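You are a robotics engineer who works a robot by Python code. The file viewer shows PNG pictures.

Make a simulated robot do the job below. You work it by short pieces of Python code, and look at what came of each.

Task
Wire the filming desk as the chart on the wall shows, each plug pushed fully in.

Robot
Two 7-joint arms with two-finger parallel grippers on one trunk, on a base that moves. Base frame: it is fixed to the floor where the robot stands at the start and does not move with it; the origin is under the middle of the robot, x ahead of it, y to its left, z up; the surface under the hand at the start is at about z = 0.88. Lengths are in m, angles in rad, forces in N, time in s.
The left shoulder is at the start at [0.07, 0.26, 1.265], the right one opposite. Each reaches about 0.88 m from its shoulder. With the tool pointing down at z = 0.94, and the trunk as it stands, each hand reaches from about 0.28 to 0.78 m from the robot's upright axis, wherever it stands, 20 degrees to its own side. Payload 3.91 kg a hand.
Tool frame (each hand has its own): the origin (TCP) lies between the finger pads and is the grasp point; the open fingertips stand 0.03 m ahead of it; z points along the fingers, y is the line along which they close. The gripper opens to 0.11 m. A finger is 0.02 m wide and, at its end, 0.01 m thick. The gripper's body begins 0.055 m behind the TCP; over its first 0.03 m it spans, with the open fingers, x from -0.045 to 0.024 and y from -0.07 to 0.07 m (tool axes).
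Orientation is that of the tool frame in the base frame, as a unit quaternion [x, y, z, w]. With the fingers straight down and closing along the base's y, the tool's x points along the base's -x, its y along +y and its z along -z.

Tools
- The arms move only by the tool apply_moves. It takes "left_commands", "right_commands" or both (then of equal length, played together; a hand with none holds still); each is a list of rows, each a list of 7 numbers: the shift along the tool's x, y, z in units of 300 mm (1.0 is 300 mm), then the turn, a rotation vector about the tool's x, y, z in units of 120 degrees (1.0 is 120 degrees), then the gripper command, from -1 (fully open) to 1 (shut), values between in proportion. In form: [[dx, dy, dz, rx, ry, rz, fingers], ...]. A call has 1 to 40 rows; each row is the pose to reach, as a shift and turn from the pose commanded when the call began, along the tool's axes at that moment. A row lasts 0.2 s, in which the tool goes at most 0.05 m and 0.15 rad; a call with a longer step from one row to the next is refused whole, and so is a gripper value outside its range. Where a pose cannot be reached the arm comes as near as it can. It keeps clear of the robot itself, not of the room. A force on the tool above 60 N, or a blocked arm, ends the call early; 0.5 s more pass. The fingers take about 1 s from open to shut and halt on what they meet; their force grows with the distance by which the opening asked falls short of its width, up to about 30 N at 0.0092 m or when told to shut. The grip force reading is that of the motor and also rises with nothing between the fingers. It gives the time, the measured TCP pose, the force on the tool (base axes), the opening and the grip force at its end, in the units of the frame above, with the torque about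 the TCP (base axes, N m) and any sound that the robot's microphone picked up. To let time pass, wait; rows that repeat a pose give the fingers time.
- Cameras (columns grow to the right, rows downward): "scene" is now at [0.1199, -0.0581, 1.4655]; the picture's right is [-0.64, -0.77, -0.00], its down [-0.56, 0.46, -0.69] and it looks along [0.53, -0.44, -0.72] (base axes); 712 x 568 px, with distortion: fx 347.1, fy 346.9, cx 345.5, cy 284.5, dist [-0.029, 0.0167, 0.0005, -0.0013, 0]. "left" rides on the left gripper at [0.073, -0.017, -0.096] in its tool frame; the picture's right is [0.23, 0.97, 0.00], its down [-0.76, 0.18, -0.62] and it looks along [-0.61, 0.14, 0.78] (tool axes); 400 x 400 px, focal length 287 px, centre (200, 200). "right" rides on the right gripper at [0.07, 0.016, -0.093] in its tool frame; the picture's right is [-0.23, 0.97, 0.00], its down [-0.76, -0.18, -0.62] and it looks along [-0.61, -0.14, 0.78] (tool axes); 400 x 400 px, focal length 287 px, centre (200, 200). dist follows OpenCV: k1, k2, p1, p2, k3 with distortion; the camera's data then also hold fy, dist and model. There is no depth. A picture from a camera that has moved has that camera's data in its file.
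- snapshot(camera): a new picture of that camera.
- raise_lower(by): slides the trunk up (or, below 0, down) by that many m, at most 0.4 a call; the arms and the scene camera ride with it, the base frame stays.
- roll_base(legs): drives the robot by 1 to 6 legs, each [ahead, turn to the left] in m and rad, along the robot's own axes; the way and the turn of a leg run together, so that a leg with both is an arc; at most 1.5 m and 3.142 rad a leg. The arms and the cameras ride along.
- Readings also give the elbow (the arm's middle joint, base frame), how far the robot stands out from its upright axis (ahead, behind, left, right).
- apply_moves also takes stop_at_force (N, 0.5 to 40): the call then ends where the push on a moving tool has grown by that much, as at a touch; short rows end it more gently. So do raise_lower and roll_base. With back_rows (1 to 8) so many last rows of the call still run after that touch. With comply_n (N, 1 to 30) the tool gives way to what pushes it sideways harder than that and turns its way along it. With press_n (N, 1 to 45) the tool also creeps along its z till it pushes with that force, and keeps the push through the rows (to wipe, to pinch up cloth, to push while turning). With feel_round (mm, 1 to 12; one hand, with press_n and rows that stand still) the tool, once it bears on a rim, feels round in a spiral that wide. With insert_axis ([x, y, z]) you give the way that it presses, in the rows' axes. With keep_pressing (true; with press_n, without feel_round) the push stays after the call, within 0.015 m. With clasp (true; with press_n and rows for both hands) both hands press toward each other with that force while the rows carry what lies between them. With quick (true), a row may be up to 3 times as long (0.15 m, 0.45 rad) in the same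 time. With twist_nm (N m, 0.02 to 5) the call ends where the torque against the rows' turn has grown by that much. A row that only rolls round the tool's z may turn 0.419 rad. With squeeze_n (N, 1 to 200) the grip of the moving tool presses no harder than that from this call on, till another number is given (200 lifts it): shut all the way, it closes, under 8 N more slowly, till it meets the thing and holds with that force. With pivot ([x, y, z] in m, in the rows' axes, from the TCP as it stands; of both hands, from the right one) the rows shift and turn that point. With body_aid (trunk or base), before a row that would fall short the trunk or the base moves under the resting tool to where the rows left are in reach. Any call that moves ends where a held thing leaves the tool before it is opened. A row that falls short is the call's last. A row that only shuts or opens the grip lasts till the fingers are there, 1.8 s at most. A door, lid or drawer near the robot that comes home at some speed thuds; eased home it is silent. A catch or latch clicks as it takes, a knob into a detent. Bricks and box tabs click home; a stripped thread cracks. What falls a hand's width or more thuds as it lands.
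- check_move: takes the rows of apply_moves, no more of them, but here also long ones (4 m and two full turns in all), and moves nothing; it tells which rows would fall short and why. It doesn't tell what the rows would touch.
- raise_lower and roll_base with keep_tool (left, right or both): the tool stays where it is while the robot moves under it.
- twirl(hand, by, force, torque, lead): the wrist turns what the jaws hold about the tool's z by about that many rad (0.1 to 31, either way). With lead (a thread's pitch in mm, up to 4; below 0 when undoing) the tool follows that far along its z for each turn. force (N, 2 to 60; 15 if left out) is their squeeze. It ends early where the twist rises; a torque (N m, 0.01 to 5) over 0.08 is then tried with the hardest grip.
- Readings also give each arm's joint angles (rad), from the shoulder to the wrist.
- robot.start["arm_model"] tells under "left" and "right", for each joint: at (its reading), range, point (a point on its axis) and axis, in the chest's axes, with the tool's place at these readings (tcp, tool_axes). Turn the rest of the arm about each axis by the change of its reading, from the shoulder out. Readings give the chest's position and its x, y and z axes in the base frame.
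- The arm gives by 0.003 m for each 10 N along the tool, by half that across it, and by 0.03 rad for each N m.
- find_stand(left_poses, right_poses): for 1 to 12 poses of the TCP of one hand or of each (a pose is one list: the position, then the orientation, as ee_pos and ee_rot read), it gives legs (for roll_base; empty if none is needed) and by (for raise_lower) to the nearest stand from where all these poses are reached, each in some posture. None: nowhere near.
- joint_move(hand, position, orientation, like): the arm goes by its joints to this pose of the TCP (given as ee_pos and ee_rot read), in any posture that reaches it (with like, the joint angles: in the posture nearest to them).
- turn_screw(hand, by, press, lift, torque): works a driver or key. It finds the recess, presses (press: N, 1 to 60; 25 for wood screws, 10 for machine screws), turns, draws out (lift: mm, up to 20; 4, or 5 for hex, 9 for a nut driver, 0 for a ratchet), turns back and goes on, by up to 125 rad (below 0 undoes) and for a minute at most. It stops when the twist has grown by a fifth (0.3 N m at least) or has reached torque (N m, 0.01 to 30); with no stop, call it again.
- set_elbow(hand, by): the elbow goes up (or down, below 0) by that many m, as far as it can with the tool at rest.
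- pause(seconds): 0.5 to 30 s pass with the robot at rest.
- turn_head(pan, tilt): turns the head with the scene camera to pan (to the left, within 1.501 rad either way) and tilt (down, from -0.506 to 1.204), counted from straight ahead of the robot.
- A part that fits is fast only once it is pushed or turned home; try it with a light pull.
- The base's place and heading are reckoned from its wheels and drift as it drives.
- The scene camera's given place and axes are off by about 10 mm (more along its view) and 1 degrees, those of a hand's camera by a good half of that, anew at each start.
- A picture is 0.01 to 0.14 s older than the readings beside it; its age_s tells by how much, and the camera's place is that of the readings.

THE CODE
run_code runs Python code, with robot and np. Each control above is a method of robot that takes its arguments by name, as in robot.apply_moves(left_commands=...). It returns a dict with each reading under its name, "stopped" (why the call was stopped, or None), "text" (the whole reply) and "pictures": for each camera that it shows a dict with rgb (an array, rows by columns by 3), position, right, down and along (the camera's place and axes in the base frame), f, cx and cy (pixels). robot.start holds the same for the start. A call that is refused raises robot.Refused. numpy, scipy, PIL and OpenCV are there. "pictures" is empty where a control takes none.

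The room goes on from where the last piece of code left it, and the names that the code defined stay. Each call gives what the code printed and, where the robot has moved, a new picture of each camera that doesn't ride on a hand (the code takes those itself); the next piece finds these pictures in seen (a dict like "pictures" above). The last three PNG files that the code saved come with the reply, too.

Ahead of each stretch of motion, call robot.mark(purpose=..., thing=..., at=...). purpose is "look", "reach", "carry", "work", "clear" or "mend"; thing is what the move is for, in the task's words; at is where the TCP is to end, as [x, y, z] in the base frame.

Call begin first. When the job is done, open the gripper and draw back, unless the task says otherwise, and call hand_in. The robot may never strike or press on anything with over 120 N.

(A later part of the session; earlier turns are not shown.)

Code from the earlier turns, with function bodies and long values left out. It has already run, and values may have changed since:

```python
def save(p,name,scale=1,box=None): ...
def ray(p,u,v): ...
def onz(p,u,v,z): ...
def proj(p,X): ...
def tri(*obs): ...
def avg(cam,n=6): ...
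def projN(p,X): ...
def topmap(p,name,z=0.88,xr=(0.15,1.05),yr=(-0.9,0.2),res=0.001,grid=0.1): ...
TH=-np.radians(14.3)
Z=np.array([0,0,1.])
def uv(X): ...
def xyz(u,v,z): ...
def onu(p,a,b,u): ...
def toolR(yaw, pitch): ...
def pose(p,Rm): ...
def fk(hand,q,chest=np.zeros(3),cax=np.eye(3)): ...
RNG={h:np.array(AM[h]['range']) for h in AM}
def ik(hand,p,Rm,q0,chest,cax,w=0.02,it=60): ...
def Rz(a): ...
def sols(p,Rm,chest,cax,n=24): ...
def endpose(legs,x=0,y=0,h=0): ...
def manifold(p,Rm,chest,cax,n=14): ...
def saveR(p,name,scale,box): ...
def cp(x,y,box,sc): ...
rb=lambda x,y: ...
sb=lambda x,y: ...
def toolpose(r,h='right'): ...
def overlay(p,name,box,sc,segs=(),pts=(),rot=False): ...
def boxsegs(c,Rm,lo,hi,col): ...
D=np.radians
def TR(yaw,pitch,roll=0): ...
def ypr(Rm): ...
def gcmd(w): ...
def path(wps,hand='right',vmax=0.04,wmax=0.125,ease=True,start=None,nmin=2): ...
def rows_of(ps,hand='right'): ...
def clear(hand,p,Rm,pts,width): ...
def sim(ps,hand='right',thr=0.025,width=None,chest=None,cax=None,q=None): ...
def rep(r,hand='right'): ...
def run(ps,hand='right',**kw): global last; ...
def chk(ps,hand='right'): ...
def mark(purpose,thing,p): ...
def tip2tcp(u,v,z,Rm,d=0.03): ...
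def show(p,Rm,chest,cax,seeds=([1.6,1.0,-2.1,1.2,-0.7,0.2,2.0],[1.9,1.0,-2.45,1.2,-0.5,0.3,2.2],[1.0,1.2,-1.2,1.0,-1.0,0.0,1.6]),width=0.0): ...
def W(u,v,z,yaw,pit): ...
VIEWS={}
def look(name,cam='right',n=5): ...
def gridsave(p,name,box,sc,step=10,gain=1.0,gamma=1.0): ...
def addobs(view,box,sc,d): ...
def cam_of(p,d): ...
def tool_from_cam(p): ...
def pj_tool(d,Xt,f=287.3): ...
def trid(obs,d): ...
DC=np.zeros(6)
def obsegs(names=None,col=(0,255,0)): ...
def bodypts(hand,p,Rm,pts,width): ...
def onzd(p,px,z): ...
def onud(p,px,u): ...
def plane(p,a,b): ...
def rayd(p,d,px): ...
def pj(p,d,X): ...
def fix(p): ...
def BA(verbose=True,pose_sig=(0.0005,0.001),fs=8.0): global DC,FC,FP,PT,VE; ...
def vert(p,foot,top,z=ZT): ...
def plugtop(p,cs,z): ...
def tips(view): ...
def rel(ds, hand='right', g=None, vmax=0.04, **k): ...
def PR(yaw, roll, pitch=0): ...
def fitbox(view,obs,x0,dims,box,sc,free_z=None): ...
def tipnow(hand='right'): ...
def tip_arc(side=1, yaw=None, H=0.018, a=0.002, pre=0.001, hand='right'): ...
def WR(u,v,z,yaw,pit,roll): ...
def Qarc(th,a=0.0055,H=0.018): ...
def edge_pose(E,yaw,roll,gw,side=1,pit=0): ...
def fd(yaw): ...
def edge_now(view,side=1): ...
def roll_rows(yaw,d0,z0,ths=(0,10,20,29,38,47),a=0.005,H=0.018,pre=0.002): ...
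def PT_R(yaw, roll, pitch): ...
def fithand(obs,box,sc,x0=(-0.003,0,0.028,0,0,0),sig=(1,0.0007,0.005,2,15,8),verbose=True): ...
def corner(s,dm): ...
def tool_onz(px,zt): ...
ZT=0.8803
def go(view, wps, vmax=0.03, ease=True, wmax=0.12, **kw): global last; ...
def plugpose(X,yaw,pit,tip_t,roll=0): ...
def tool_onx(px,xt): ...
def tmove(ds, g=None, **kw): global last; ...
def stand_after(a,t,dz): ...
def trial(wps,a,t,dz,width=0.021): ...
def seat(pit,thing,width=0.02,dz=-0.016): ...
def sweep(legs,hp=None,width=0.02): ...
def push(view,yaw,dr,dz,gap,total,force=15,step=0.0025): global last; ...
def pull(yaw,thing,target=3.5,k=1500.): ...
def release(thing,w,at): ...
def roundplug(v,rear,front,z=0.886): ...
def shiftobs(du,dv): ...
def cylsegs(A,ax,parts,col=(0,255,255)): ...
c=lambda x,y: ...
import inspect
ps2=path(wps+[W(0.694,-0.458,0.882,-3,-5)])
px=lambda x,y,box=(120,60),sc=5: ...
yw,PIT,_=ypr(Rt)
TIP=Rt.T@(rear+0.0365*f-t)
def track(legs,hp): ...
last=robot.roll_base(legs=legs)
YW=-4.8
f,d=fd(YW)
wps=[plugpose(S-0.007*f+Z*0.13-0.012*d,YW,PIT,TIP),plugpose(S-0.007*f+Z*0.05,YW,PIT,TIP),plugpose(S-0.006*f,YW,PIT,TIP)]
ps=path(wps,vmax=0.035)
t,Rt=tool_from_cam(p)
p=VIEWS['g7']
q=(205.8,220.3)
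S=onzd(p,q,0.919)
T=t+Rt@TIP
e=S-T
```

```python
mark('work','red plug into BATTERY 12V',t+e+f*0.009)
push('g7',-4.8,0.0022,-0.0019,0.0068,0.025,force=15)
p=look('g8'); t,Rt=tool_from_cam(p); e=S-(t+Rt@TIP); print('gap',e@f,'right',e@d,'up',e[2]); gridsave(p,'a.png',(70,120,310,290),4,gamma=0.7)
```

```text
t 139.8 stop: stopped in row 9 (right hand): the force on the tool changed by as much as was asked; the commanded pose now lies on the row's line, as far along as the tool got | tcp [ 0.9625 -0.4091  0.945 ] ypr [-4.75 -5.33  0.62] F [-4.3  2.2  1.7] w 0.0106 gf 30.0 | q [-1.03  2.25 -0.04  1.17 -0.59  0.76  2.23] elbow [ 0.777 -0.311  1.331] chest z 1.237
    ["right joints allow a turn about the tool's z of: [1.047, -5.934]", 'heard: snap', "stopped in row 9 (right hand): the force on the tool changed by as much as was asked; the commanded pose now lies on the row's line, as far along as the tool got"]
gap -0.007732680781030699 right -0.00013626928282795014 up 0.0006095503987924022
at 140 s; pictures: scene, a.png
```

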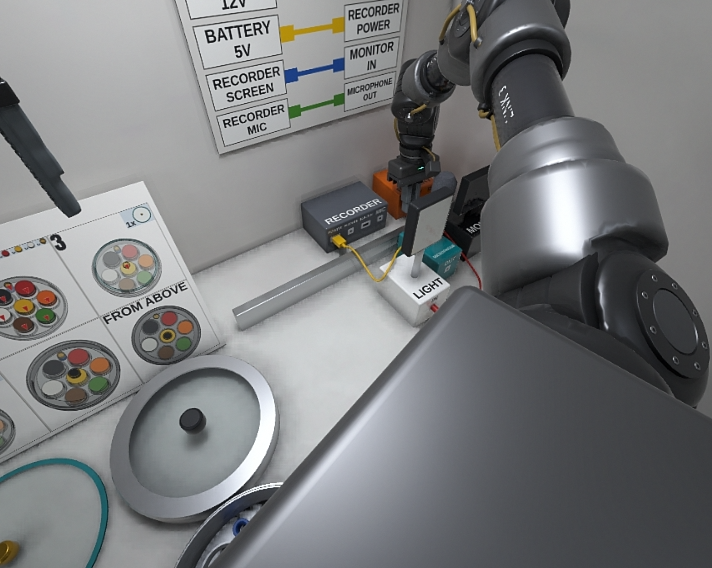

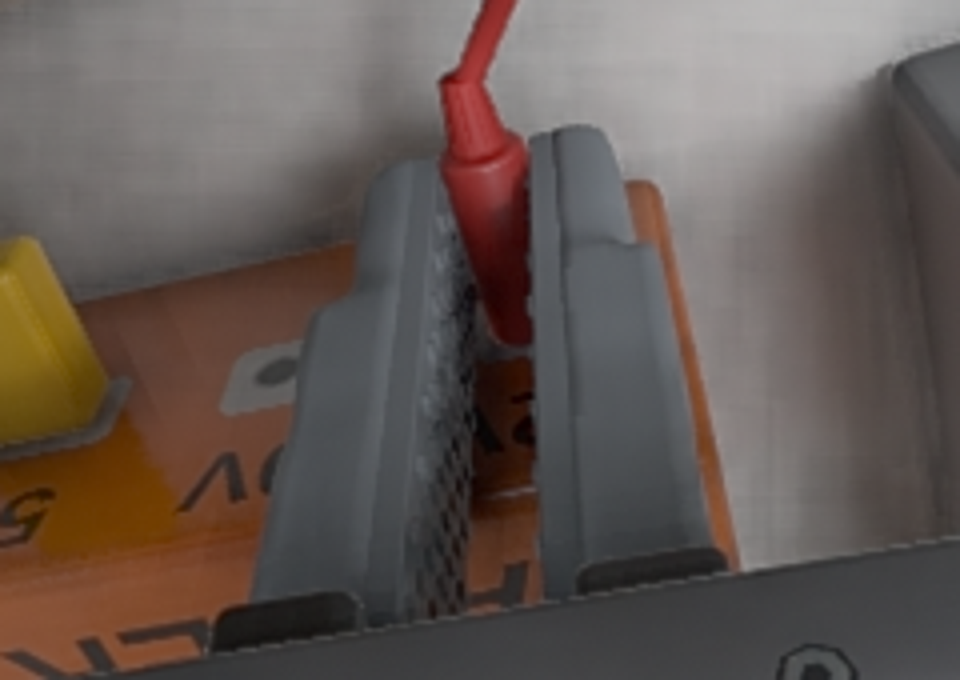

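```python
pull(-4.8,'red plug in BATTERY 12V')
p=look('g9'); t,Rt=tool_from_cam(p); e=S-(t+Rt@TIP); print('gap',e@f,'right',e@d,'up',e[2]); gridsave(p,'a.png',(70,120,310,290),4,gamma=0.7)
```

```text
t 140.7 stop: None | tcp [ 0.9619 -0.4091  0.9447] ypr [-4.6  -4.46  0.3 ] F [4.8 1.1 1.4] w 0.0106 gf 29.4 | q [-1.    2.24 -0.04  1.21 -0.59  0.72  2.23] elbow [ 0.771 -0.316  1.336] chest z 1.2376
    ['left_mean force: [-0.22, -0.02, -0.06]', 'right_mean force: [5.33, -1.08, 1.46]', "right joints allow a turn about the tool's z of: [1.047, -5.934]"]
mean pull 5.4
gap -0.007621379534046088 right 0.0018204674053627816 up -0.00077865291779744
at 141 s; pictures: scene, a.png
```

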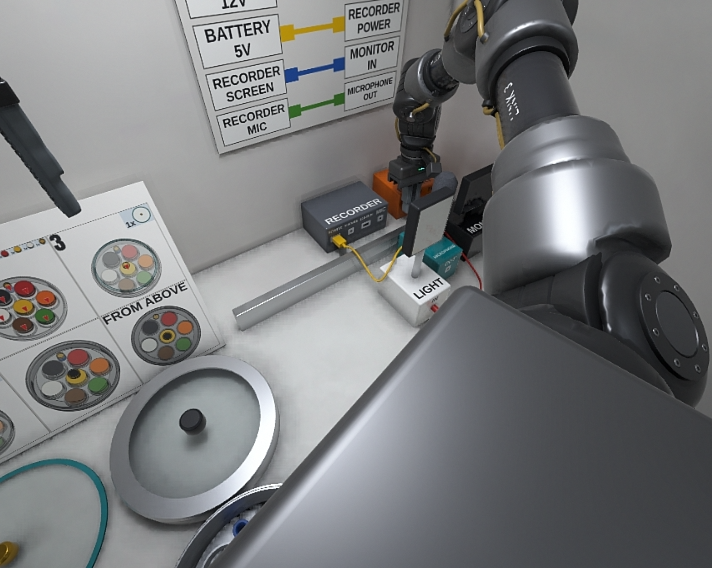

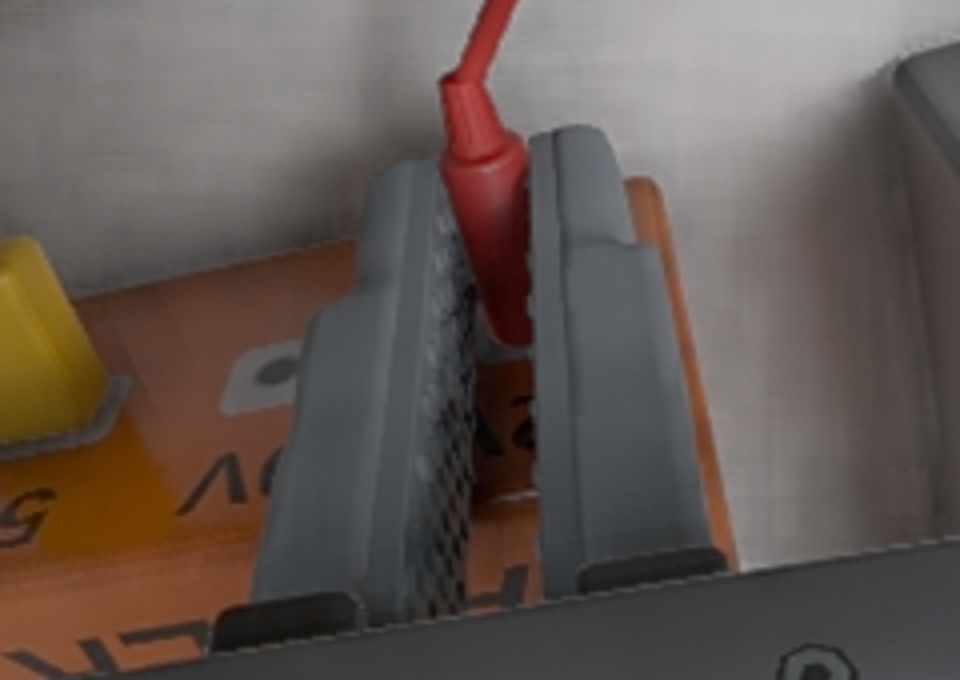

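```python
print(RNG['right'])
def standpose(u,v,hd,z): return xyz(u,v,z),Rz(TH+D(hd))
def tryposes(poses,u,v,hd,z,q0=None,width=0.021):
    c,A=standpose(u,v,hd,z); q=np.array([-0.7,2.3,-0.1,1.4,-0.6,0.7,2.2]) if q0 is None else q0; out=[]
    for p,Rm in poses:
        q,e,pts=ik('right',p,Rm,q,c,A); mg=np.minimum(q-RNG['right'][:,0],RNG['right'][:,1]-q)
        w=min(v_ for k,v_ in clear('right',p,Rm,pts,width).items() if k[0]!='fing')
        out.append((e,mg.min(),int(mg.argmin()),w,q.copy()))
    return out
E=xyz(0.52,-0.005,0.90)
pk=[W(0.52,-0.1,1.0,40,0),WR(0.51,-0.02,0.95,74,0,-20),edge_pose(E,74,-30,0.021)[:2],W(0.52,-0.005,0.882,74,0)]
import time; t0=time.time()
for st in [(0.0,-0.03,34,1.18),(-0.05,0.0,34,1.18),(-0.05,0.05,30,1.2),(-0.05,0.1,25,1.2),(0.0,0.1,25,1.2),(0.0,0.15,25,1.2),(0.05,0.15,30,1.2),(0.07,0.085,16,1.2)]:
    o=tryposes(pk,*st); print(st,[(round(e,4),round(m,2),j) for e,m,j,w,q in o],np.round(o[2][4],2))
print(time.time()-t0)
```

```text
[[-1.1519  2.9671]
 [-0.4014  2.5656]
 [-2.5656  2.5656]
 [ 0.0349  2.5133]
 [-1.4661  1.4661]
 [-2.0071  2.0071]
 [-3.002   3.002 ]]
(0.0, -0.03, 34, 1.18) [(np.float64(0.0), np.float64(0.02), 1), (np.float64(0.023), np.float64(0.02), 1), (np.float64(0.081), np.float64(0.02), 0), (np.float64(0.0002), np.float64(0.02), 0)] [-1.13  2.55  1.06  2.45 -1.45 -0.21  2.65]
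(-0.05, 0.0, 34, 1.18) [(np.float64(0.0), np.float64(0.04), 1), (np.float64(0.0001), np.float64(0.02), 1), (np.float64(0.0472), np.float64(0.02), 0), (np.float64(0.0), np.float64(0.02), 0)] [-1.13  2.55  0.96  2.37 -1.45 -0.27  2.58]
(-0.05, 0.05, 30, 1.2) [(np.float64(0.0003), np.float64(0.06), 1), (np.float64(0.0), np.float64(0.02), 1), (np.float64(0.0542), np.float64(0.02), 0), (np.float64(0.0001), np.float64(0.02), 0)] [-1.13  2.55  0.92  2.42 -1.45 -0.34  2.57]
(-0.05, 0.1, 25, 1.2) [(np.float64(0.0001), np.float64(0.04), 1), (np.float64(0.0), np.float64(0.02), 1), (np.float64(0.0326), np.float64(0.02), 0), (np.float64(0.0001), np.float64(0.02), 0)] [-1.13  2.55  0.77  2.35 -1.23 -0.46  2.36]
(0.0, 0.1, 25, 1.2) [(np.float64(0.0), np.float64(0.06), 1), (np.float64(0.0056), np.float64(0.02), 1), (np.float64(0.0615), np.float64(0.02), 0), (np.float64(0.0), np.float64(0.02), 0)] [-1.13  2.55  0.95  2.49 -1.45 -0.33  2.56]
(0.0, 0.15, 25, 1.2) [(np.float64(0.0), np.float64(0.13), 1), (np.float64(0.0149), np.float64(0.02), 1), (np.float64(0.0316), np.float64(0.02), 0), (np.float64(0.0), np.float64(0.05), 0)] [-1.13  2.55  0.67  2.49 -1.24 -0.55  2.5 ]
(0.05, 0.15, 30, 1.2) [(np.float64(0.0003), np.float64(0.02), 3), (np.float64(0.0725), np.float64(0.02), 1), (np.float64(0.0811), np.float64(0.02), 0), (np.float64(0.0002), np.float64(0.05), 3)] [-1.13  2.55  0.53  2.49 -1.13 -0.55  2.53]
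(0.07, 0.085, 16, 1.2) [(np.float64(0.0001), np.float64(0.02), 1), (np.float64(0.0622), np.float64(0.02), 0), (np.float64(0.1257), np.float64(0.02), 0), (np.float64(0.0388), np.float64(0.02), 0)] [-1.13  2.55  1.17  2.49 -1.45 -0.18  2.4 ]
1.3576862812042236
at 141 s; pictures: none, as the robot has not moved
```

```python
pm=[W(0.52,-0.1,1.0,40,0),WR(0.53,-0.02,0.95,74,0,20),edge_pose(E,74,30,0.021,side=-1)[:2],edge_pose(xyz(0.497,0.002,0.883),74,30,0.021,side=-1)[:2],W(0.52,-0.005,0.882,74,0),W(0.52,-0.005,0.882,74,10)]
ins=[W(0.6,-0.25,1.0,30,5),W(0.735,-0.476,0.93,0,10),W(0.76,-0.476,0.915,0,10)]
for st in [(0.07,0.085,16,1.238),(0.07,0.085,16,1.2),(0.05,0.085,16,1.22),(0.03,0.085,16,1.22),(0.03,0.05,20,1.22),(0.0,0.05,20,1.22),(0.03,0.12,16,1.22),(0.03,0.1,22,1.22),(0.0,0.1,16,1.22)]:
    o=tryposes(pm+ins,*st); print(st,[(round(float(e),3),round(float(m),2),j) for e,m,j,w,q in o],np.round(o[2][4],2),np.round(o[-1][4],2),round(o[-1][3],3))
print()
for st in [(-0.1,0.1,20,1.2),(-0.12,0.1,20,1.18),(-0.12,0.15,15,1.18),(-0.15,0.1,15,1.18),(-0.15,0.05,25,1.18),(-0.1,0.2,15,1.18)]:
    o=tryposes(pk,*st); print(st,[(round(float(e),4),round(float(m),2),j) for e,m,j,w,q in o],np.round(o[2][4],2))
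```

```text
(0.07, 0.085, 16, 1.238) [(0.0, 0.02, 1), (0.002, 0.02, 0), (0.046, 0.02, 0), (0.057, 0.02, 0), (0.057, 0.02, 0), (0.032, 0.02, 0), (0.0, 0.4, 3), (0.0, 0.17, 0), (0.0, 0.02, 0)] [-1.13  2.55  0.59  1.97 -0.58  0.54  1.87] [-1.13  2.12  0.3   1.02 -0.66  0.55  2.05] 0.047
(0.07, 0.085, 16, 1.2) [(0.0, 0.02, 1), (0.0, 0.02, 1), (0.024, 0.02, 0), (0.033, 0.02, 0), (0.039, 0.02, 0), (0.011, 0.02, 0), (0.0, 0.26, 4), (0.0, 0.23, 0), (0.0, 0.07, 0)] [-1.13  2.55  0.7   1.95 -0.7   0.61  1.88] [-1.08  2.09  0.44  0.99 -0.89  0.52  1.89] 0.047
(0.05, 0.085, 16, 1.22) [(0.0, 0.02, 1), (0.0, 0.02, 1), (0.04, 0.02, 0), (0.049, 0.02, 0), (0.047, 0.02, 0), (0.019, 0.02, 0), (0.0, 0.4, 4), (0.0, 0.11, 0), (0.0, 0.02, 0)] [-1.13  2.55  0.64  1.91 -0.64  0.61  1.84] [-1.13  2.2   0.16  0.95 -0.53  0.68  2.16] 0.047
(0.03, 0.085, 16, 1.22) [(0.0, 0.02, 1), (0.004, 0.02, 0), (0.046, 0.02, 0), (0.053, 0.02, 0), (0.046, 0.02, 0), (0.018, 0.02, 0), (0.0, 0.41, 1), (0.0, 0.02, 0), (0.009, 0.02, 0)] [-1.13  2.55  0.64  1.86 -0.66  0.64  1.81] [-1.13  2.3  -0.13  0.95 -0.14  0.75  2.47] 0.047
(0.03, 0.05, 20, 1.22) [(0.0, 0.02, 1), (0.0, 0.02, 1), (0.039, 0.02, 0), (0.048, 0.02, 0), (0.047, 0.02, 0), (0.019, 0.02, 0), (0.0, 0.38, 4), (0.0, 0.18, 0), (0.0, 0.02, 0)] [-1.13  2.55  0.62  1.87 -0.61  0.63  1.89] [-1.13  2.11  0.36  0.95 -0.77  0.57  2.02] 0.047
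(0.0, 0.05, 20, 1.22) [(0.0, 0.02, 1), (0.006, 0.02, 0), (0.048, 0.02, 0), (0.054, 0.02, 0), (0.046, 0.02, 0), (0.018, 0.02, 0), (0.0, 0.41, 1), (0.0, 0.03, 0), (0.008, 0.02, 0)] [-1.13  2.55  0.62  1.79 -0.62  0.68  1.84] [-1.13  2.28 -0.14  0.93 -0.15  0.75  2.51] 0.047
(0.03, 0.12, 16, 1.22) [(0.0, 0.02, 1), (0.0, 0.02, 1), (0.028, 0.02, 0), (0.034, 0.02, 0), (0.023, 0.02, 0), (0.0, 0.02, 0), (0.0, 0.4, 4), (0.0, 0.02, 0), (0.02, 0.02, 0)] [-1.13  2.55  0.58  1.82 -0.66  0.67  1.74] [-1.13  2.25 -0.14  0.9  -0.13  0.77  2.43] 0.047
(0.03, 0.1, 22, 1.22) [(0.0, 0.02, 1), (0.0, 0.02, 1), (0.0, 0.02, 1), (0.008, 0.02, 0), (0.004, 0.02, 0), (0.0, 0.02, 0), (0.0, 0.17, 4), (0.0, 0.14, 0), (0.0, 0.02, 0)] [-1.13  2.55  0.47  1.82 -0.57  0.68  1.81] [-1.13  2.08  0.12  0.82 -0.55  0.75  2.07] 0.047
(0.0, 0.1, 16, 1.22) [(0.0, 0.02, 1), (0.006, 0.02, 0), (0.049, 0.02, 0), (0.054, 0.02, 0), (0.038, 0.02, 0), (0.008, 0.02, 0), (0.0, 0.38, 1), (0.011, 0.02, 0), (0.038, 0.02, 0)] [-1.13  2.55  0.61  1.77 -0.67  0.7   1.73] [-1.13  2.27 -0.02  0.9  -0.29  0.77  2.35] 0.047

(-0.1, 0.1, 20, 1.2) [(0.0002, 0.02, 1), (0.0001, 0.02, 1), (0.0443, 0.02, 0), (0.0208, 0.02, 0)] [-1.13  2.55  0.79  2.13 -1.09 -0.41  2.04]
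(-0.12, 0.1, 20, 1.18) [(0.0, 0.02, 1), (0.0001, 0.02, 1), (0.0347, 0.02, 0), (0.0191, 0.02, 0)] [-1.13  2.55  0.85  2.07 -1.15 -0.36  2.01]
(-0.12, 0.15, 15, 1.18) [(0.0001, 0.02, 1), (0.0001, 0.02, 1), (0.0298, 0.02, 0), (0.027, 0.02, 0)] [-1.13  2.55  0.83  2.05 -1.09 -0.38  1.89]
(-0.15, 0.1, 15, 1.18) [(0.0002, 0.02, 1), (0.0287, 0.02, 0), (0.0657, 0.02, 0), (0.0687, 0.02, 0)] [-1.13  2.55  0.87  1.96 -1.02 -0.32  1.79]
(-0.15, 0.05, 25, 1.18) [(0.0, 0.02, 1), (0.0001, 0.02, 1), (0.0379, 0.02, 0), (0.0233, 0.02, 0)] [-1.13  2.55  0.83  1.99 -1.14 -0.32  2.01]
(-0.1, 0.2, 15, 1.18) [(0.0001, 0.02, 1), (0.0, 0.02, 1), (0.0002, 0.02, 1), (0.0, 0.02, 0)] [-1.12  2.55  0.74  2.12 -1.1  -0.44  1.96]
at 141 s; pictures: none, as the robot has not moved
```

```python
def shifted(P,du,dv,dz): return [(p+xyz(du,dv,dz),Rm) for p,Rm in P]
res=[]
for u in (0.03,0.07,0.11):
  for v in (0.06,0.1,0.14):
    for hd in (24,30,36):
      for z in (1.18,1.21):
        o=tryposes(pm[:2]+shifted(pm[2:],0,0.01,-0.015)+ins[:1]+shifted(ins[1:],0.01,-0.01,-0.01),u,v,hd,z)
        res.append((max(x[0] for x in o),u,v,hd,z,[round(float(x[0]),3) for x in o],np.round(o[3][4],2),np.round(o[-1][4],2),round(min(x[3] for x in o[6:]),3)))
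res.sort(key=lambda r:r[0])
for r in res[:22]: print(*r[1:])
```

```text
0.03 0.14 30 1.18 [0.0, 0.0, 0.0, 0.0, 0.0, 0.0, 0.0, 0.0, 0.0] [-0.93  2.37  0.19  2.05 -0.48  0.56  1.82] [-1.08  1.92 -0.15  0.55 -0.39  1.02  2.08] 0.037
0.03 0.14 36 1.21 [0.0, 0.0, 0.0, 0.0, 0.0, 0.0, 0.0, 0.0, 0.0] [-0.93  2.18  0.14  2.08 -0.56  0.46  1.75] [-0.94  1.77 -0.37  0.55 -0.23  1.    2.17] 0.037
0.03 0.1 30 1.18 [0.0, 0.0, 0.0, 0.0, 0.0, 0.0, 0.0, 0.0, 0.0] [-0.98  2.44  0.26  2.03 -0.43  0.56  1.92] [-0.89  1.92 -0.05  0.73 -0.72  0.8   1.87] 0.037
0.03 0.1 24 1.18 [0.0, 0.0, 0.0, 0.0, 0.0, 0.0, 0.0, 0.0, 0.0] [-1.07  2.54  0.41  1.95 -0.48  0.62  1.92] [-1.13  2.06  0.17  0.67 -0.71  0.84  1.92] 0.037
0.03 0.1 30 1.21 [0.0, 0.0, 0.0, 0.0, 0.0, 0.0, 0.0, 0.0, 0.0] [-1.07  2.44  0.28  2.   -0.41  0.52  1.9 ] [-1.01  1.9   0.03  0.73 -0.65  0.78  1.92] 0.037
0.03 0.06 30 1.18 [0.0, 0.0, 0.0, 0.0, 0.0, 0.0, 0.0, 0.0, 0.0] [-1.03  2.52  0.33  2.   -0.39  0.57  2.01] [-0.82  1.87  0.19  0.85 -0.99  0.56  1.75] 0.037
0.03 0.06 30 1.21 [0.0, 0.0, 0.0, 0.0, 0.0, 0.0, 0.0, 0.0, 0.0] [-1.12  2.52  0.35  1.97 -0.37  0.53  1.99] [ 1.45  1.28 -1.35  0.36 -1.41 -0.04  1.15] 0.026
0.03 0.14 36 1.18 [0.0, 0.0, 0.0, 0.0, 0.0, 0.0, 0.0, 0.0, 0.0] [-0.81  2.19  0.09  2.12 -0.58  0.51  1.77] [-0.73  1.8  -0.53  0.58 -0.33  1.02  2.1 ] 0.037
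0.03 0.1 36 1.18 [0.002, 0.0, 0.0, 0.0, 0.0, 0.0, 0.0, 0.0, 0.0] [-0.87  2.38  0.04  2.11 -0.33  0.51  1.91] [-0.45  1.86 -0.62  0.82 -0.53  0.82  2.  ] 0.037
0.07 0.14 24 1.18 [0.002, 0.0, 0.0, 0.0, 0.0, 0.0, 0.0, 0.0, 0.0] [-0.98  2.53  0.22  2.11 -0.35  0.51  1.91] [-1.02  1.96  0.16  0.7  -0.82  0.78  1.74] 0.037
0.03 0.14 30 1.21 [0.0, 0.0, 0.0, 0.0, 0.0, 0.0, 0.0, 0.0, 0.002] [-1.03  2.36  0.22  2.01 -0.46  0.52  1.8 ] [-1.13  1.91 -0.28  0.61 -0.03  0.97  2.39] 0.037
0.03 0.06 36 1.18 [0.003, 0.0, 0.0, 0.0, 0.0, 0.0, 0.0, 0.0, 0.0] [-0.93  2.44  0.15  2.09 -0.31  0.51  2.  ] [-0.27  1.83 -0.47  0.93 -0.87  0.6   1.82] 0.037
0.03 0.1 36 1.21 [0.003, 0.0, 0.0, 0.0, 0.0, 0.0, 0.0, 0.0, 0.0] [-0.97  2.41  0.03  2.08 -0.25  0.47  1.9 ] [-0.57  1.82 -0.54  0.81 -0.46  0.8   2.04] 0.037
0.07 0.1 24 1.18 [0.004, 0.0, 0.0, 0.0, 0.0, 0.0, 0.0, 0.0, 0.0] [-1.04  2.55  0.39  2.09 -0.43  0.51  1.98] [-0.88  1.92  0.24  0.89 -0.96  0.56  1.74] 0.037
0.07 0.14 24 1.21 [0.004, 0.0, 0.0, 0.0, 0.0, 0.0, 0.0, 0.0, 0.0] [-1.07  2.55  0.22  2.08 -0.32  0.47  1.89] [-1.12  1.94  0.22  0.7  -0.74  0.76  1.8 ] 0.037
0.03 0.06 36 1.21 [0.005, 0.0, 0.0, 0.0, 0.0, 0.0, 0.0, 0.0, 0.0] [-1.03  2.46  0.14  2.05 -0.26  0.47  1.99] [-0.36  1.79 -0.41  0.92 -0.82  0.58  1.83] 0.037
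0.03 0.1 24 1.21 [0.0, 0.0, 0.0, 0.005, 0.003, 0.0, 0.0, 0.0, 0.0] [-1.13  2.55  0.4   1.92 -0.45  0.57  1.9 ] [-1.13  2.08 -0.09  0.78 -0.28  0.84  2.27] 0.037
0.03 0.14 24 1.18 [0.0, 0.0, 0.0, 0.0, 0.0, 0.0, 0.0, 0.0, 0.005] [-1.01  2.52  0.27  1.97 -0.42  0.62  1.85] [-1.13  2.06 -0.26  0.64 -0.03  0.99  2.43] 0.037
0.07 0.1 24 1.21 [0.006, 0.0, 0.0, 0.001, 0.011, 0.0, 0.0, 0.0, 0.0] [-1.13  2.55  0.41  2.05 -0.42  0.46  1.96] [ 1.47  1.26 -1.41  0.46 -1.41 -0.    1.18] 0.027
0.03 0.06 24 1.18 [0.0, 0.0, 0.0, 0.007, 0.013, 0.0, 0.0, 0.0, 0.0] [-1.13  2.55  0.58  1.92 -0.58  0.6   1.96] [-1.08  2.02  0.4   0.8  -0.95  0.61  1.81] 0.037
0.03 0.14 24 1.21 [0.0, 0.0, 0.0, 0.0, 0.0, 0.0, 0.0, 0.0, 0.015] [-1.09  2.52  0.29  1.93 -0.4   0.58  1.83] [-1.13  2.05 -0.23  0.73 -0.08  0.88  2.39] 0.037
0.07 0.14 30 1.18 [0.017, 0.0, 0.0, 0.0, 0.005, 0.015, 0.0, 0.0, 0.0] [-0.89  2.43  0.07  2.19 -0.33  0.45  1.88] [-0.59  1.94 -0.63  0.9  -0.28  0.84  2.16] 0.037
at 141 s; pictures: none, as the robot has not moved
```

```python
pg=[W(0.5,-0.1,1.0,50,5),W(0.43,-0.01,0.94,100,10),W(0.427,0.0,0.882,100,10),W(0.468,0.007,0.882,100,-5)]
ig=[W(0.6,-0.25,1.0,30,5),W(0.71,-0.37,0.93,0,10),W(0.745,-0.333,0.915,0,10)]
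for st in [(0.04,0.11,30,1.19),(0.02,0.11,30,1.19),(0.02,0.12,28,1.19),(0.0,0.12,28,1.18)]:
    o=tryposes(pg+ig,*st); print(st,[round(float(x[0]),3) for x in o],np.round(o[2][4],2),np.round(o[3][4],2),np.round(o[-1][4],2))
    o=tryposes(pm[:2]+shifted(pm[2:],0,0.01,-0.015)+ins[:1]+shifted(ins[1:],0.01,-0.01,-0.01),*st); print('   blue',[round(float(x[0]),3) for x in o],np.round(o[-1][4],2))
wps=[W(0.957,-0.409,0.965,-4.6,-5)+(gcmd(0.022),),W(0.95,-0.395,1.07,-3,-5),W(0.93,-0.36,1.16,5,0)]
ps=path(wps,vmax=0.045); sim(ps,width=0.022)
legs=[[-0.28,-0.05],[-0.07,0.33]]; track(legs,ps[-1][:2]); sweep(legs,ps[-1][:2],0.022);
```

```text
(0.04, 0.11, 30, 1.19) [0.022, 0.063, 0.051, 0.016, 0.0, 0.0, 0.0] [-0.89  2.55  0.08  2.49 -0.26 -0.2   1.56] [-1.05  2.55  0.64  2.49 -0.93 -0.12  1.99] [ 1.86  1.51 -1.82  1.3  -1.45 -0.05  1.88]
   blue [0.0, 0.0, 0.0, 0.0, 0.0, 0.0, 0.0, 0.0, 0.0] [-0.85  1.9  -0.11  0.76 -0.68  0.79  1.89]
(0.02, 0.11, 30, 1.19) [0.005, 0.047, 0.035, 0.001, 0.0, 0.0, 0.0] [-0.86  2.55  0.06  2.49 -0.25 -0.2   1.56] [-1.01  2.55  0.59  2.49 -0.9  -0.13  1.96] [-0.56  1.83  0.19  1.3  -1.09  0.24  2.02]
   blue [0.0, 0.0, 0.0, 0.0, 0.0, 0.0, 0.0, 0.0, 0.0] [-1.05  1.94 -0.06  0.64 -0.53  0.91  2.01]
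(0.02, 0.12, 28, 1.19) [0.0, 0.041, 0.03, 0.0, 0.0, 0.0, 0.0] [-0.86  2.55  0.09  2.49 -0.27 -0.2   1.54] [-1.03  2.55  0.62  2.48 -0.92 -0.12  1.93] [-0.68  1.89  0.26  1.27 -1.05  0.29  2.02]
   blue [0.0, 0.0, 0.0, 0.0, 0.0, 0.0, 0.0, 0.0, 0.0] [-1.13  1.99 -0.11  0.62 -0.32  0.97  2.19]
(0.0, 0.12, 28, 1.18) [0.0, 0.026, 0.017, 0.0, 0.0, 0.0, 0.0] [-0.8   2.55  0.07  2.49 -0.29 -0.17  1.55] [-0.96  2.55  0.56  2.42 -0.87 -0.06  1.85] [-0.77  1.96  0.27  1.17 -1.    0.38  2.02]
   blue [0.0, 0.0, 0.0, 0.0, 0.0, 0.0, 0.0, 0.0, 0.009] [-1.13  2.02 -0.28  0.6  -0.02  1.    2.46]
sim rows 7 err 0.0001 q [-0.35  2.48 -0.28  1.48 -0.82  0.9   2.04] elbow [ 0.678 -0.277  1.503] {'fing-bat': (0.0, 0)}
[[0.831, -0.39], [0.732, -0.418], [0.629, -0.445], [0.663, -0.389], [0.691, -0.33], [0.713, -0.266]]
axis [0.031 0.082 1.238] head 29.3 tips [ 0.713 -0.266  1.16 ] [21.04 -0.   -0.  ] {'fing-lightpanel': 0.034}
at 141 s; pictures: none, as the robot has not moved
```

```python
release('red plug in BATTERY 12V',0.022,wps[-1][0])
ps=path(wps,vmax=0.045); sim(ps,width=0.022); run(ps)
p=look('h0'); gridsave(p,'a.png',(0,0,400,400),2.4,gamma=0.8)
track(legs,toolpose(last)); c2,A2,q2,st=sweep(legs,width=0.022)
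```

```text
t 141.8 stop: None | tcp [ 0.9608 -0.4105  0.9438] ypr [-4.58 -4.63 -0.07] F [-0.1 -0.4 -0.2] w 0.0217 gf 0.1 | q [-1.02  2.24 -0.04  1.2  -0.59  0.72  2.23] elbow [ 0.774 -0.313  1.335] chest z 1.2378
    ["right joints allow a turn about the tool's z of: [1.047, -5.934]"]
sim rows 7 err 0.0001 q [-0.36  2.48 -0.28  1.48 -0.83  0.9   2.04] elbow [ 0.678 -0.277  1.502] {'fing-bat': (0.001, 0)}
t 143.7 stop: None | tcp [ 0.9323 -0.3583  1.1881] ypr [ 5.01 -0.05  0.57] F [ 0.  -0.4  0.2] w 0.0217 gf 0.0 | q [-0.36  2.43 -0.18  1.45 -0.96  0.87  1.97] elbow [ 0.682 -0.286  1.492] chest z 1.2383
    ["right joints allow a turn about the tool's z of: [1.222, -5.061]"]
[[0.833, -0.388], [0.734, -0.416], [0.631, -0.443], [0.665, -0.387], [0.693, -0.327], [0.715, -0.263]]
axis [0.031 0.082 1.238] head 29.3 tips [ 0.715 -0.263  1.158] [21.05 -0.05  0.57] {'fing-lightpanel': 0.032}
at 144 s; pictures: scene, a.png
```

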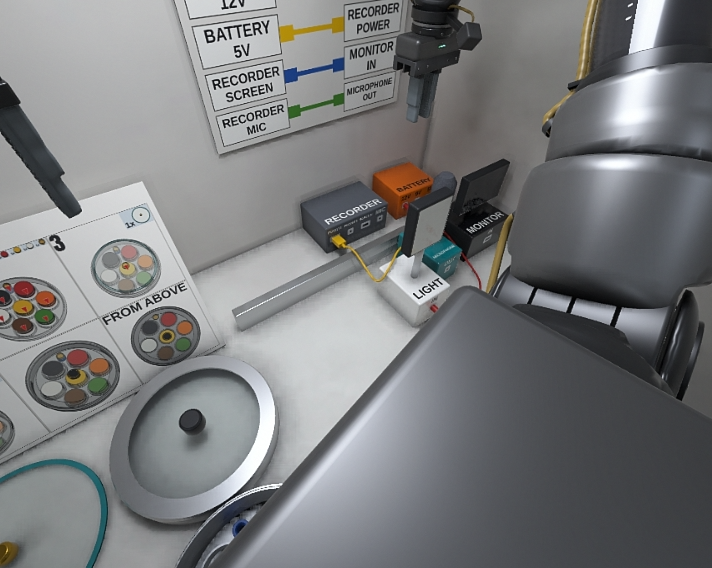

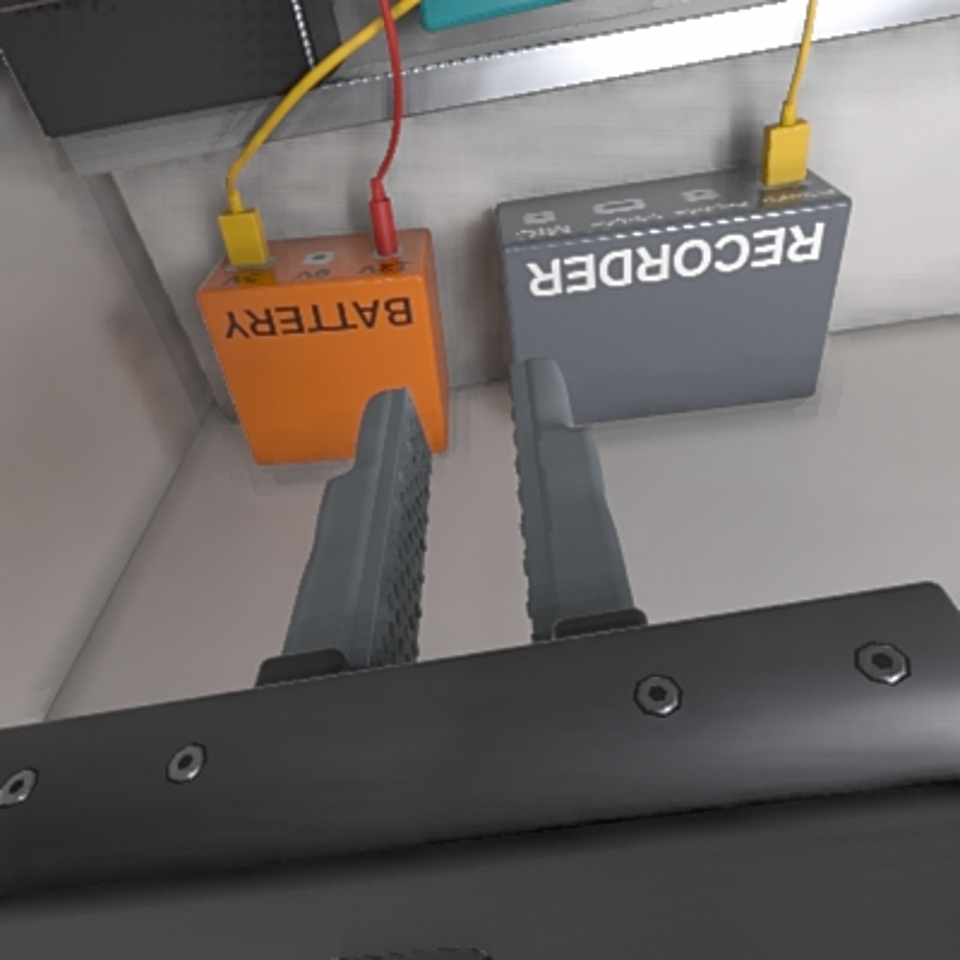

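```python
mark('reach','blue plug for MONITOR IN',st[0])
last=robot.roll_base(legs=legs); rep(last); c=np.array(last['chest position']); A=np.array(last['chest axes']).T; print(uv(c),np.degrees(np.arctan2(A[1,0],A[0,0])-TH))
p=look('h1'); print(tips('h1')); gridsave(p,'a.png',(0,0,400,400),2.4,gamma=0.8)
s=avg('scene'); VIEWS['sc1']=s; gridsave(s,'b.png',(300,240,560,440),4)
```

```text
t 147.4 stop: None | tcp [ 0.7022 -0.265   1.1892] ypr [20.61 -0.2   0.47] F [-0.2  0.1  0. ] w 0.0217 gf 0.1 | q [-0.36  2.43 -0.18  1.45 -0.96  0.87  1.97] elbow [ 0.44  -0.267  1.494] chest z 1.237
[0.0188 0.0822 1.237 ] 29.061643653958868
[ 0.7025 -0.2637  1.1585]
at 147 s; pictures: scene, a.png, b.png
```

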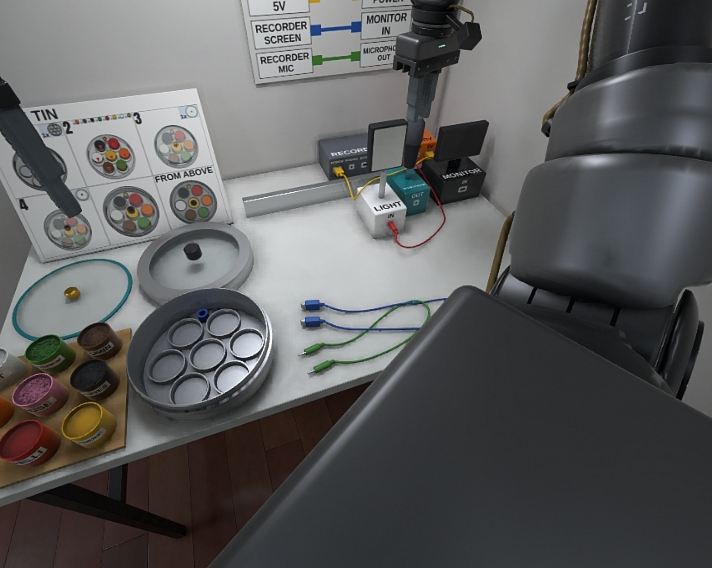

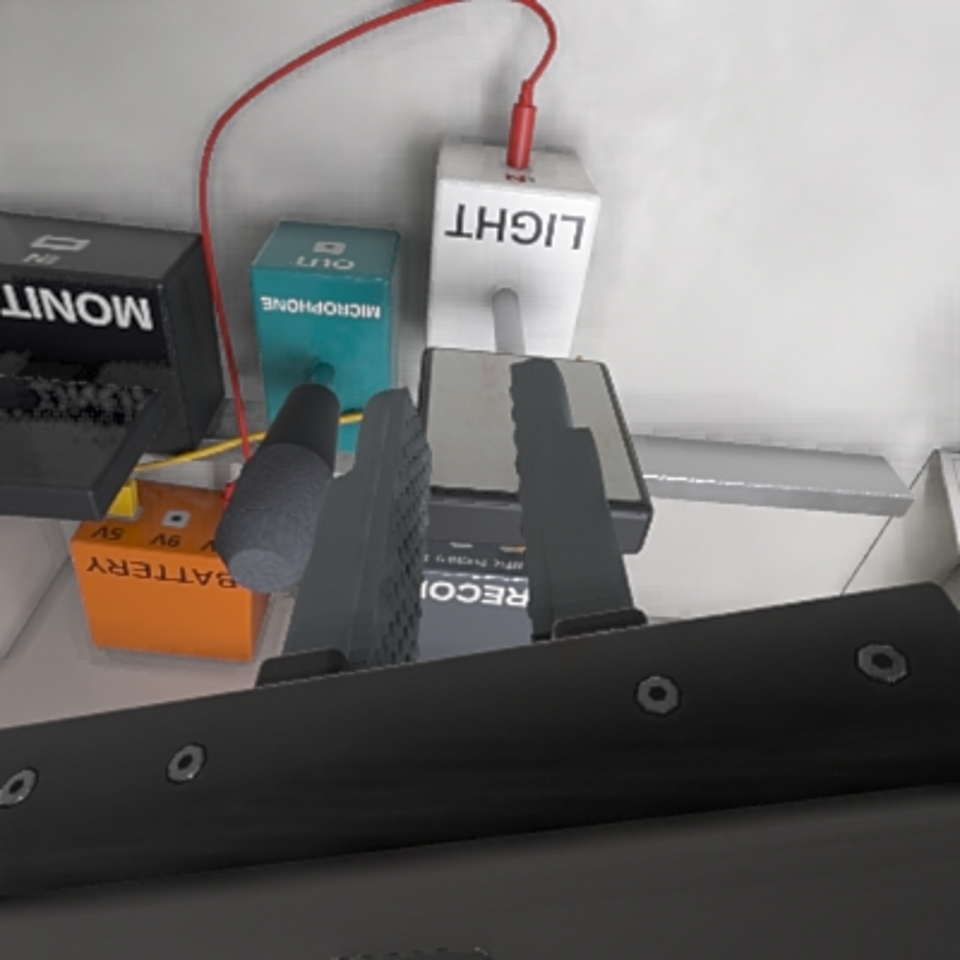

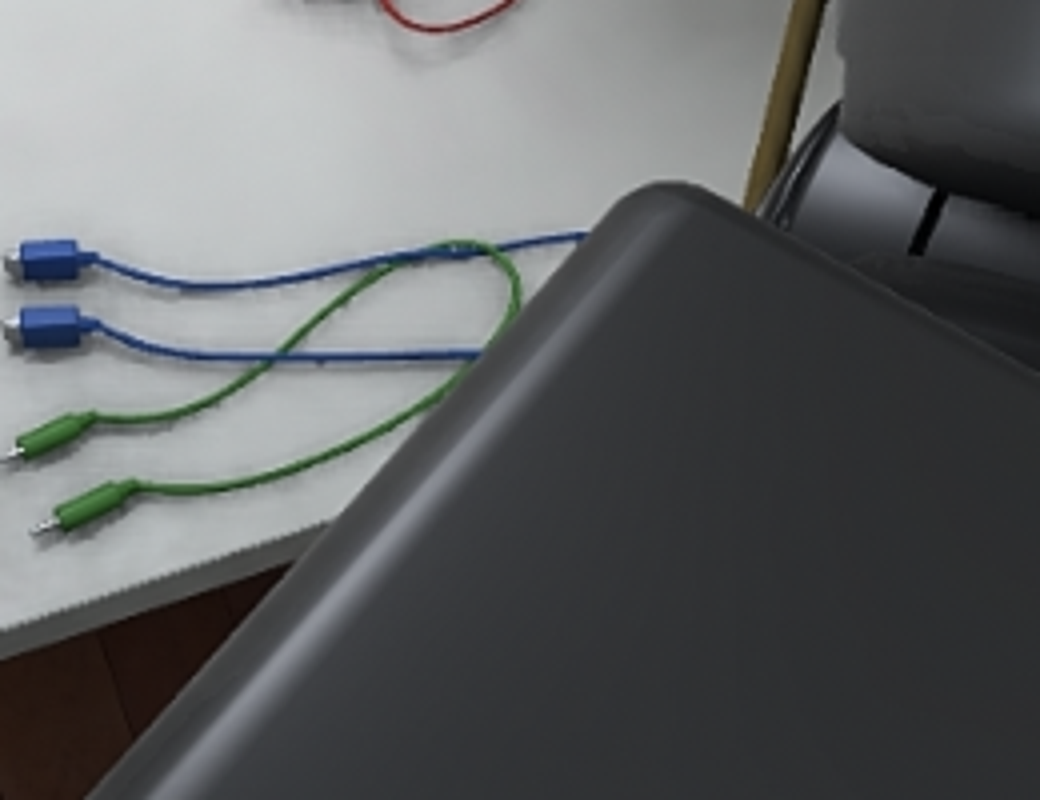

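```python
p=VIEWS['h1']
for n,q,z in [('MON',(60,243),0.919),('OUT',(330,247),0.919),('monfootL',(200,233),ZT),('monfootR',(0,212),ZT),('micfootR',(278,221),ZT),('micfootL',(402,231),ZT),('lightR',(442,137),ZT),('lightL',(577,151),ZT)]:
    print(n,uv(onzd(p,(q[0]/2.4,q[1]/2.4),z)))
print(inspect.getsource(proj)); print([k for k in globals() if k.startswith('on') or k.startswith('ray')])
s=VIEWS['sc1']
for q in [(50,258),(50,326),(52,433),(90,505)]: print(uv(onz(s,(300+q[0]/4,240+q[1]/4),0.89)))
wps=[WR(0.62,-0.17,1.11,40,0,5),WR(0.528,-0.025,1.02,74,0,20)+(gcmd(0.021),)]
ps=path(wps,vmax=0.045); q=sim(ps,width=0.021)
c2=c-Z*0.055; st=(ps[-1][0]-Z*0.055,ps[-1][1])
E=xyz(0.51,-0.005,0.90)
ps2=path([edge_pose(E,74,30,0.021,side=-1),edge_pose(xyz(0.487,0.002,0.883),74,30,0.021,side=-1),W(0.5,-0.005,0.882,74,10),W(0.6,-0.25,1.0,30,10),W(0.725,-0.476,0.93,0,10),W(0.75,-0.476,0.915,0,10)],start=st); sim(ps2,width=0.021,chest=c2,cax=A,q=q)
```

```text
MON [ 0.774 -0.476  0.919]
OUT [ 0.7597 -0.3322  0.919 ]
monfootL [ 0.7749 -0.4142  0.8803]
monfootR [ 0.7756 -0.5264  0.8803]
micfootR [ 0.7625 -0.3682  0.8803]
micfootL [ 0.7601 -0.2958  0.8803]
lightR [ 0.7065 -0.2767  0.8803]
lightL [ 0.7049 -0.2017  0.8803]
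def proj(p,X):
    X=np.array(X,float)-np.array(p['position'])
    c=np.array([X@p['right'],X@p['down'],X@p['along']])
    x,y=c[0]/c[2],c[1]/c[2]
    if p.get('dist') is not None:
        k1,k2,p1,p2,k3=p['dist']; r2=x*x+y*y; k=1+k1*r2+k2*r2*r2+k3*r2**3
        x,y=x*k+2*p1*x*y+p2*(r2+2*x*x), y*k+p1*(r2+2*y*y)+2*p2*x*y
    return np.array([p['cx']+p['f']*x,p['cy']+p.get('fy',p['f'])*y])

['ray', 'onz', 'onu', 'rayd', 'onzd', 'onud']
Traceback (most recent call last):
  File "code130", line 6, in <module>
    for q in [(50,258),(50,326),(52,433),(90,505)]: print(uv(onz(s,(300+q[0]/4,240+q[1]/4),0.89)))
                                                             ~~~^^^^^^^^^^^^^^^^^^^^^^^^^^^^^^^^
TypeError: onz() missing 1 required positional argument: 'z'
at 147 s; pictures: none, as the robot has not moved
```

```python
for q in [(50,258),(50,326),(52,433),(90,505)]: print(uv(onz(s,300+q[0]/4,240+q[1]/4,0.89)))
print('ref OUT',uv(onz(s,417,203,0.919)),'MON',uv(onz(s,463.5,188.5,0.919)))
wps=[WR(0.62,-0.17,1.11,40,0,5),WR(0.528,-0.025,1.02,74,0,20)+(gcmd(0.021),)]
ps=path(wps,vmax=0.045); q=sim(ps,width=0.021)
c2=c-Z*0.055; st=(ps[-1][0]-Z*0.055,ps[-1][1])
E=xyz(0.52,-0.005,0.90)
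ps2=path([edge_pose(E,74,30,0.021,side=-1),edge_pose(xyz(0.497,0.002,0.883),74,30,0.021,side=-1),W(0.51,-0.005,0.882,74,10),W(0.6,-0.25,1.0,30,10),W(0.735,-0.476,0.93,0,10),W(0.765,-0.476,0.915,0,10)],start=st); sim(ps2,width=0.021,chest=c2,cax=A,q=q)
```

```text
[ 0.5704 -0.0041  0.89  ]
[0.5306 0.0073 0.89  ]
[0.4737 0.0226 0.89  ]
[0.4336 0.017  0.89  ]
ref OUT [ 0.7712 -0.3356  0.919 ] MON [ 0.7887 -0.4823  0.919 ]
sim rows 10 err 0.0000 q [-0.66  2.45  0.28  2.09 -0.63  0.63  1.93] elbow [ 0.501 -0.216  1.452] {}
sim rows 24 err 0.0003 q [-0.82  1.98 -0.1   0.86 -0.69  0.74  1.97] elbow [ 0.488 -0.354  1.26 ] {'fing-monbase': (0.01, 23), 'fing-table': (-0.011, 2)}
at 147 s; pictures: none, as the robot has not moved
```

```python
wps=[WR(0.62,-0.16,1.11,40,0,8),WR(0.527,-0.02,1.005,74,0,30)+(gcmd(0.021),)]
ps=path(wps,vmax=0.045); q=sim(ps,width=0.021)
mark('reach','blue plug for MONITOR IN',ps[-1][0]-Z*0.05); run(ps)
last=robot.raise_lower(by=-0.05); rep(last)
p=look('h2'); print(tips('h2')); gridsave(p,'a.png',(0,0,400,400),2.4,gamma=0.8)
```

```text
sim rows 10 err 0.0000 q [-0.78  2.43  0.29  1.97 -0.59  0.8   1.87] elbow [ 0.521 -0.212  1.424] {}
t 150.2 stop: None | tcp [ 0.5416 -0.0242  1.0299] ypr [73.9  -0.01 30.07] F [-0.5 -0.9  0.4] w 0.0217 gf 0.0 | q [-0.79  2.4   0.33  1.97 -0.64  0.79  1.86] elbow [ 0.522 -0.219  1.415] chest z 1.2366
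    ["right joints allow a turn about the tool's z of: [1.222, -4.887]"]
t 151.5 stop: None | tcp [ 0.5425 -0.0231  0.9801] ypr [73.9  -0.01 30.07] F [-0.1  0.6  0.5] w 0.0217 gf 0.0 | q [-0.79  2.41  0.33  1.96 -0.63  0.79  1.86] elbow [ 0.522 -0.218  1.37 ] chest z 1.1871
[ 0.5263 -0.0189  0.9535]
at 151 s; pictures: scene, a.png
```

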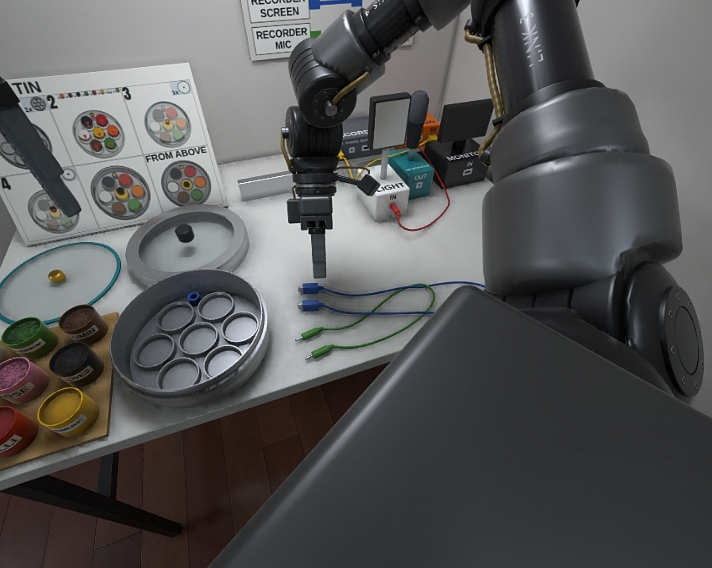

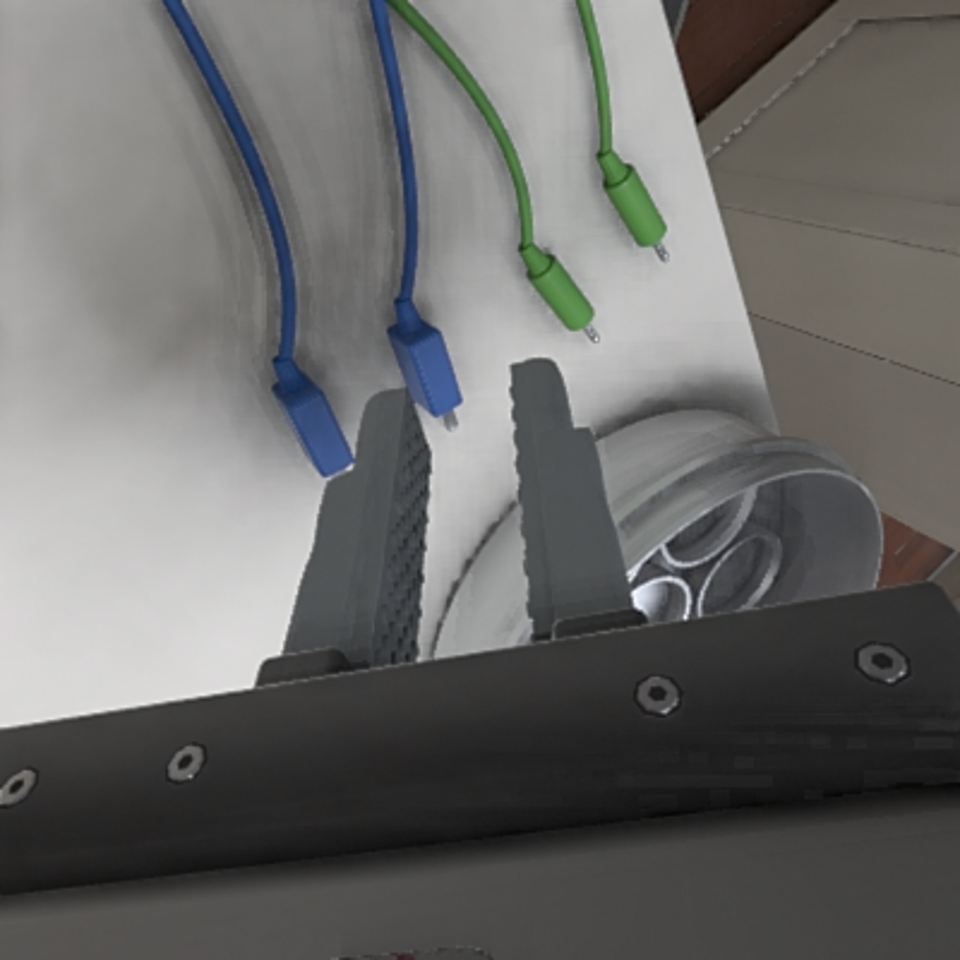

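```python
p=look('h2',n=10); gridsave(p,'a.png',(145,115,215,185),13,gamma=0.7); gridsave(p,'b.png',(95,140,165,210),13,gamma=0.7)
s=avg('scene',8); VIEWS['sc2']=s; gridsave(s,'c.png',(285,265,345,325),15,gamma=0.8)
```

```text
at 151 s; pictures: a.png, b.png, c.png
```

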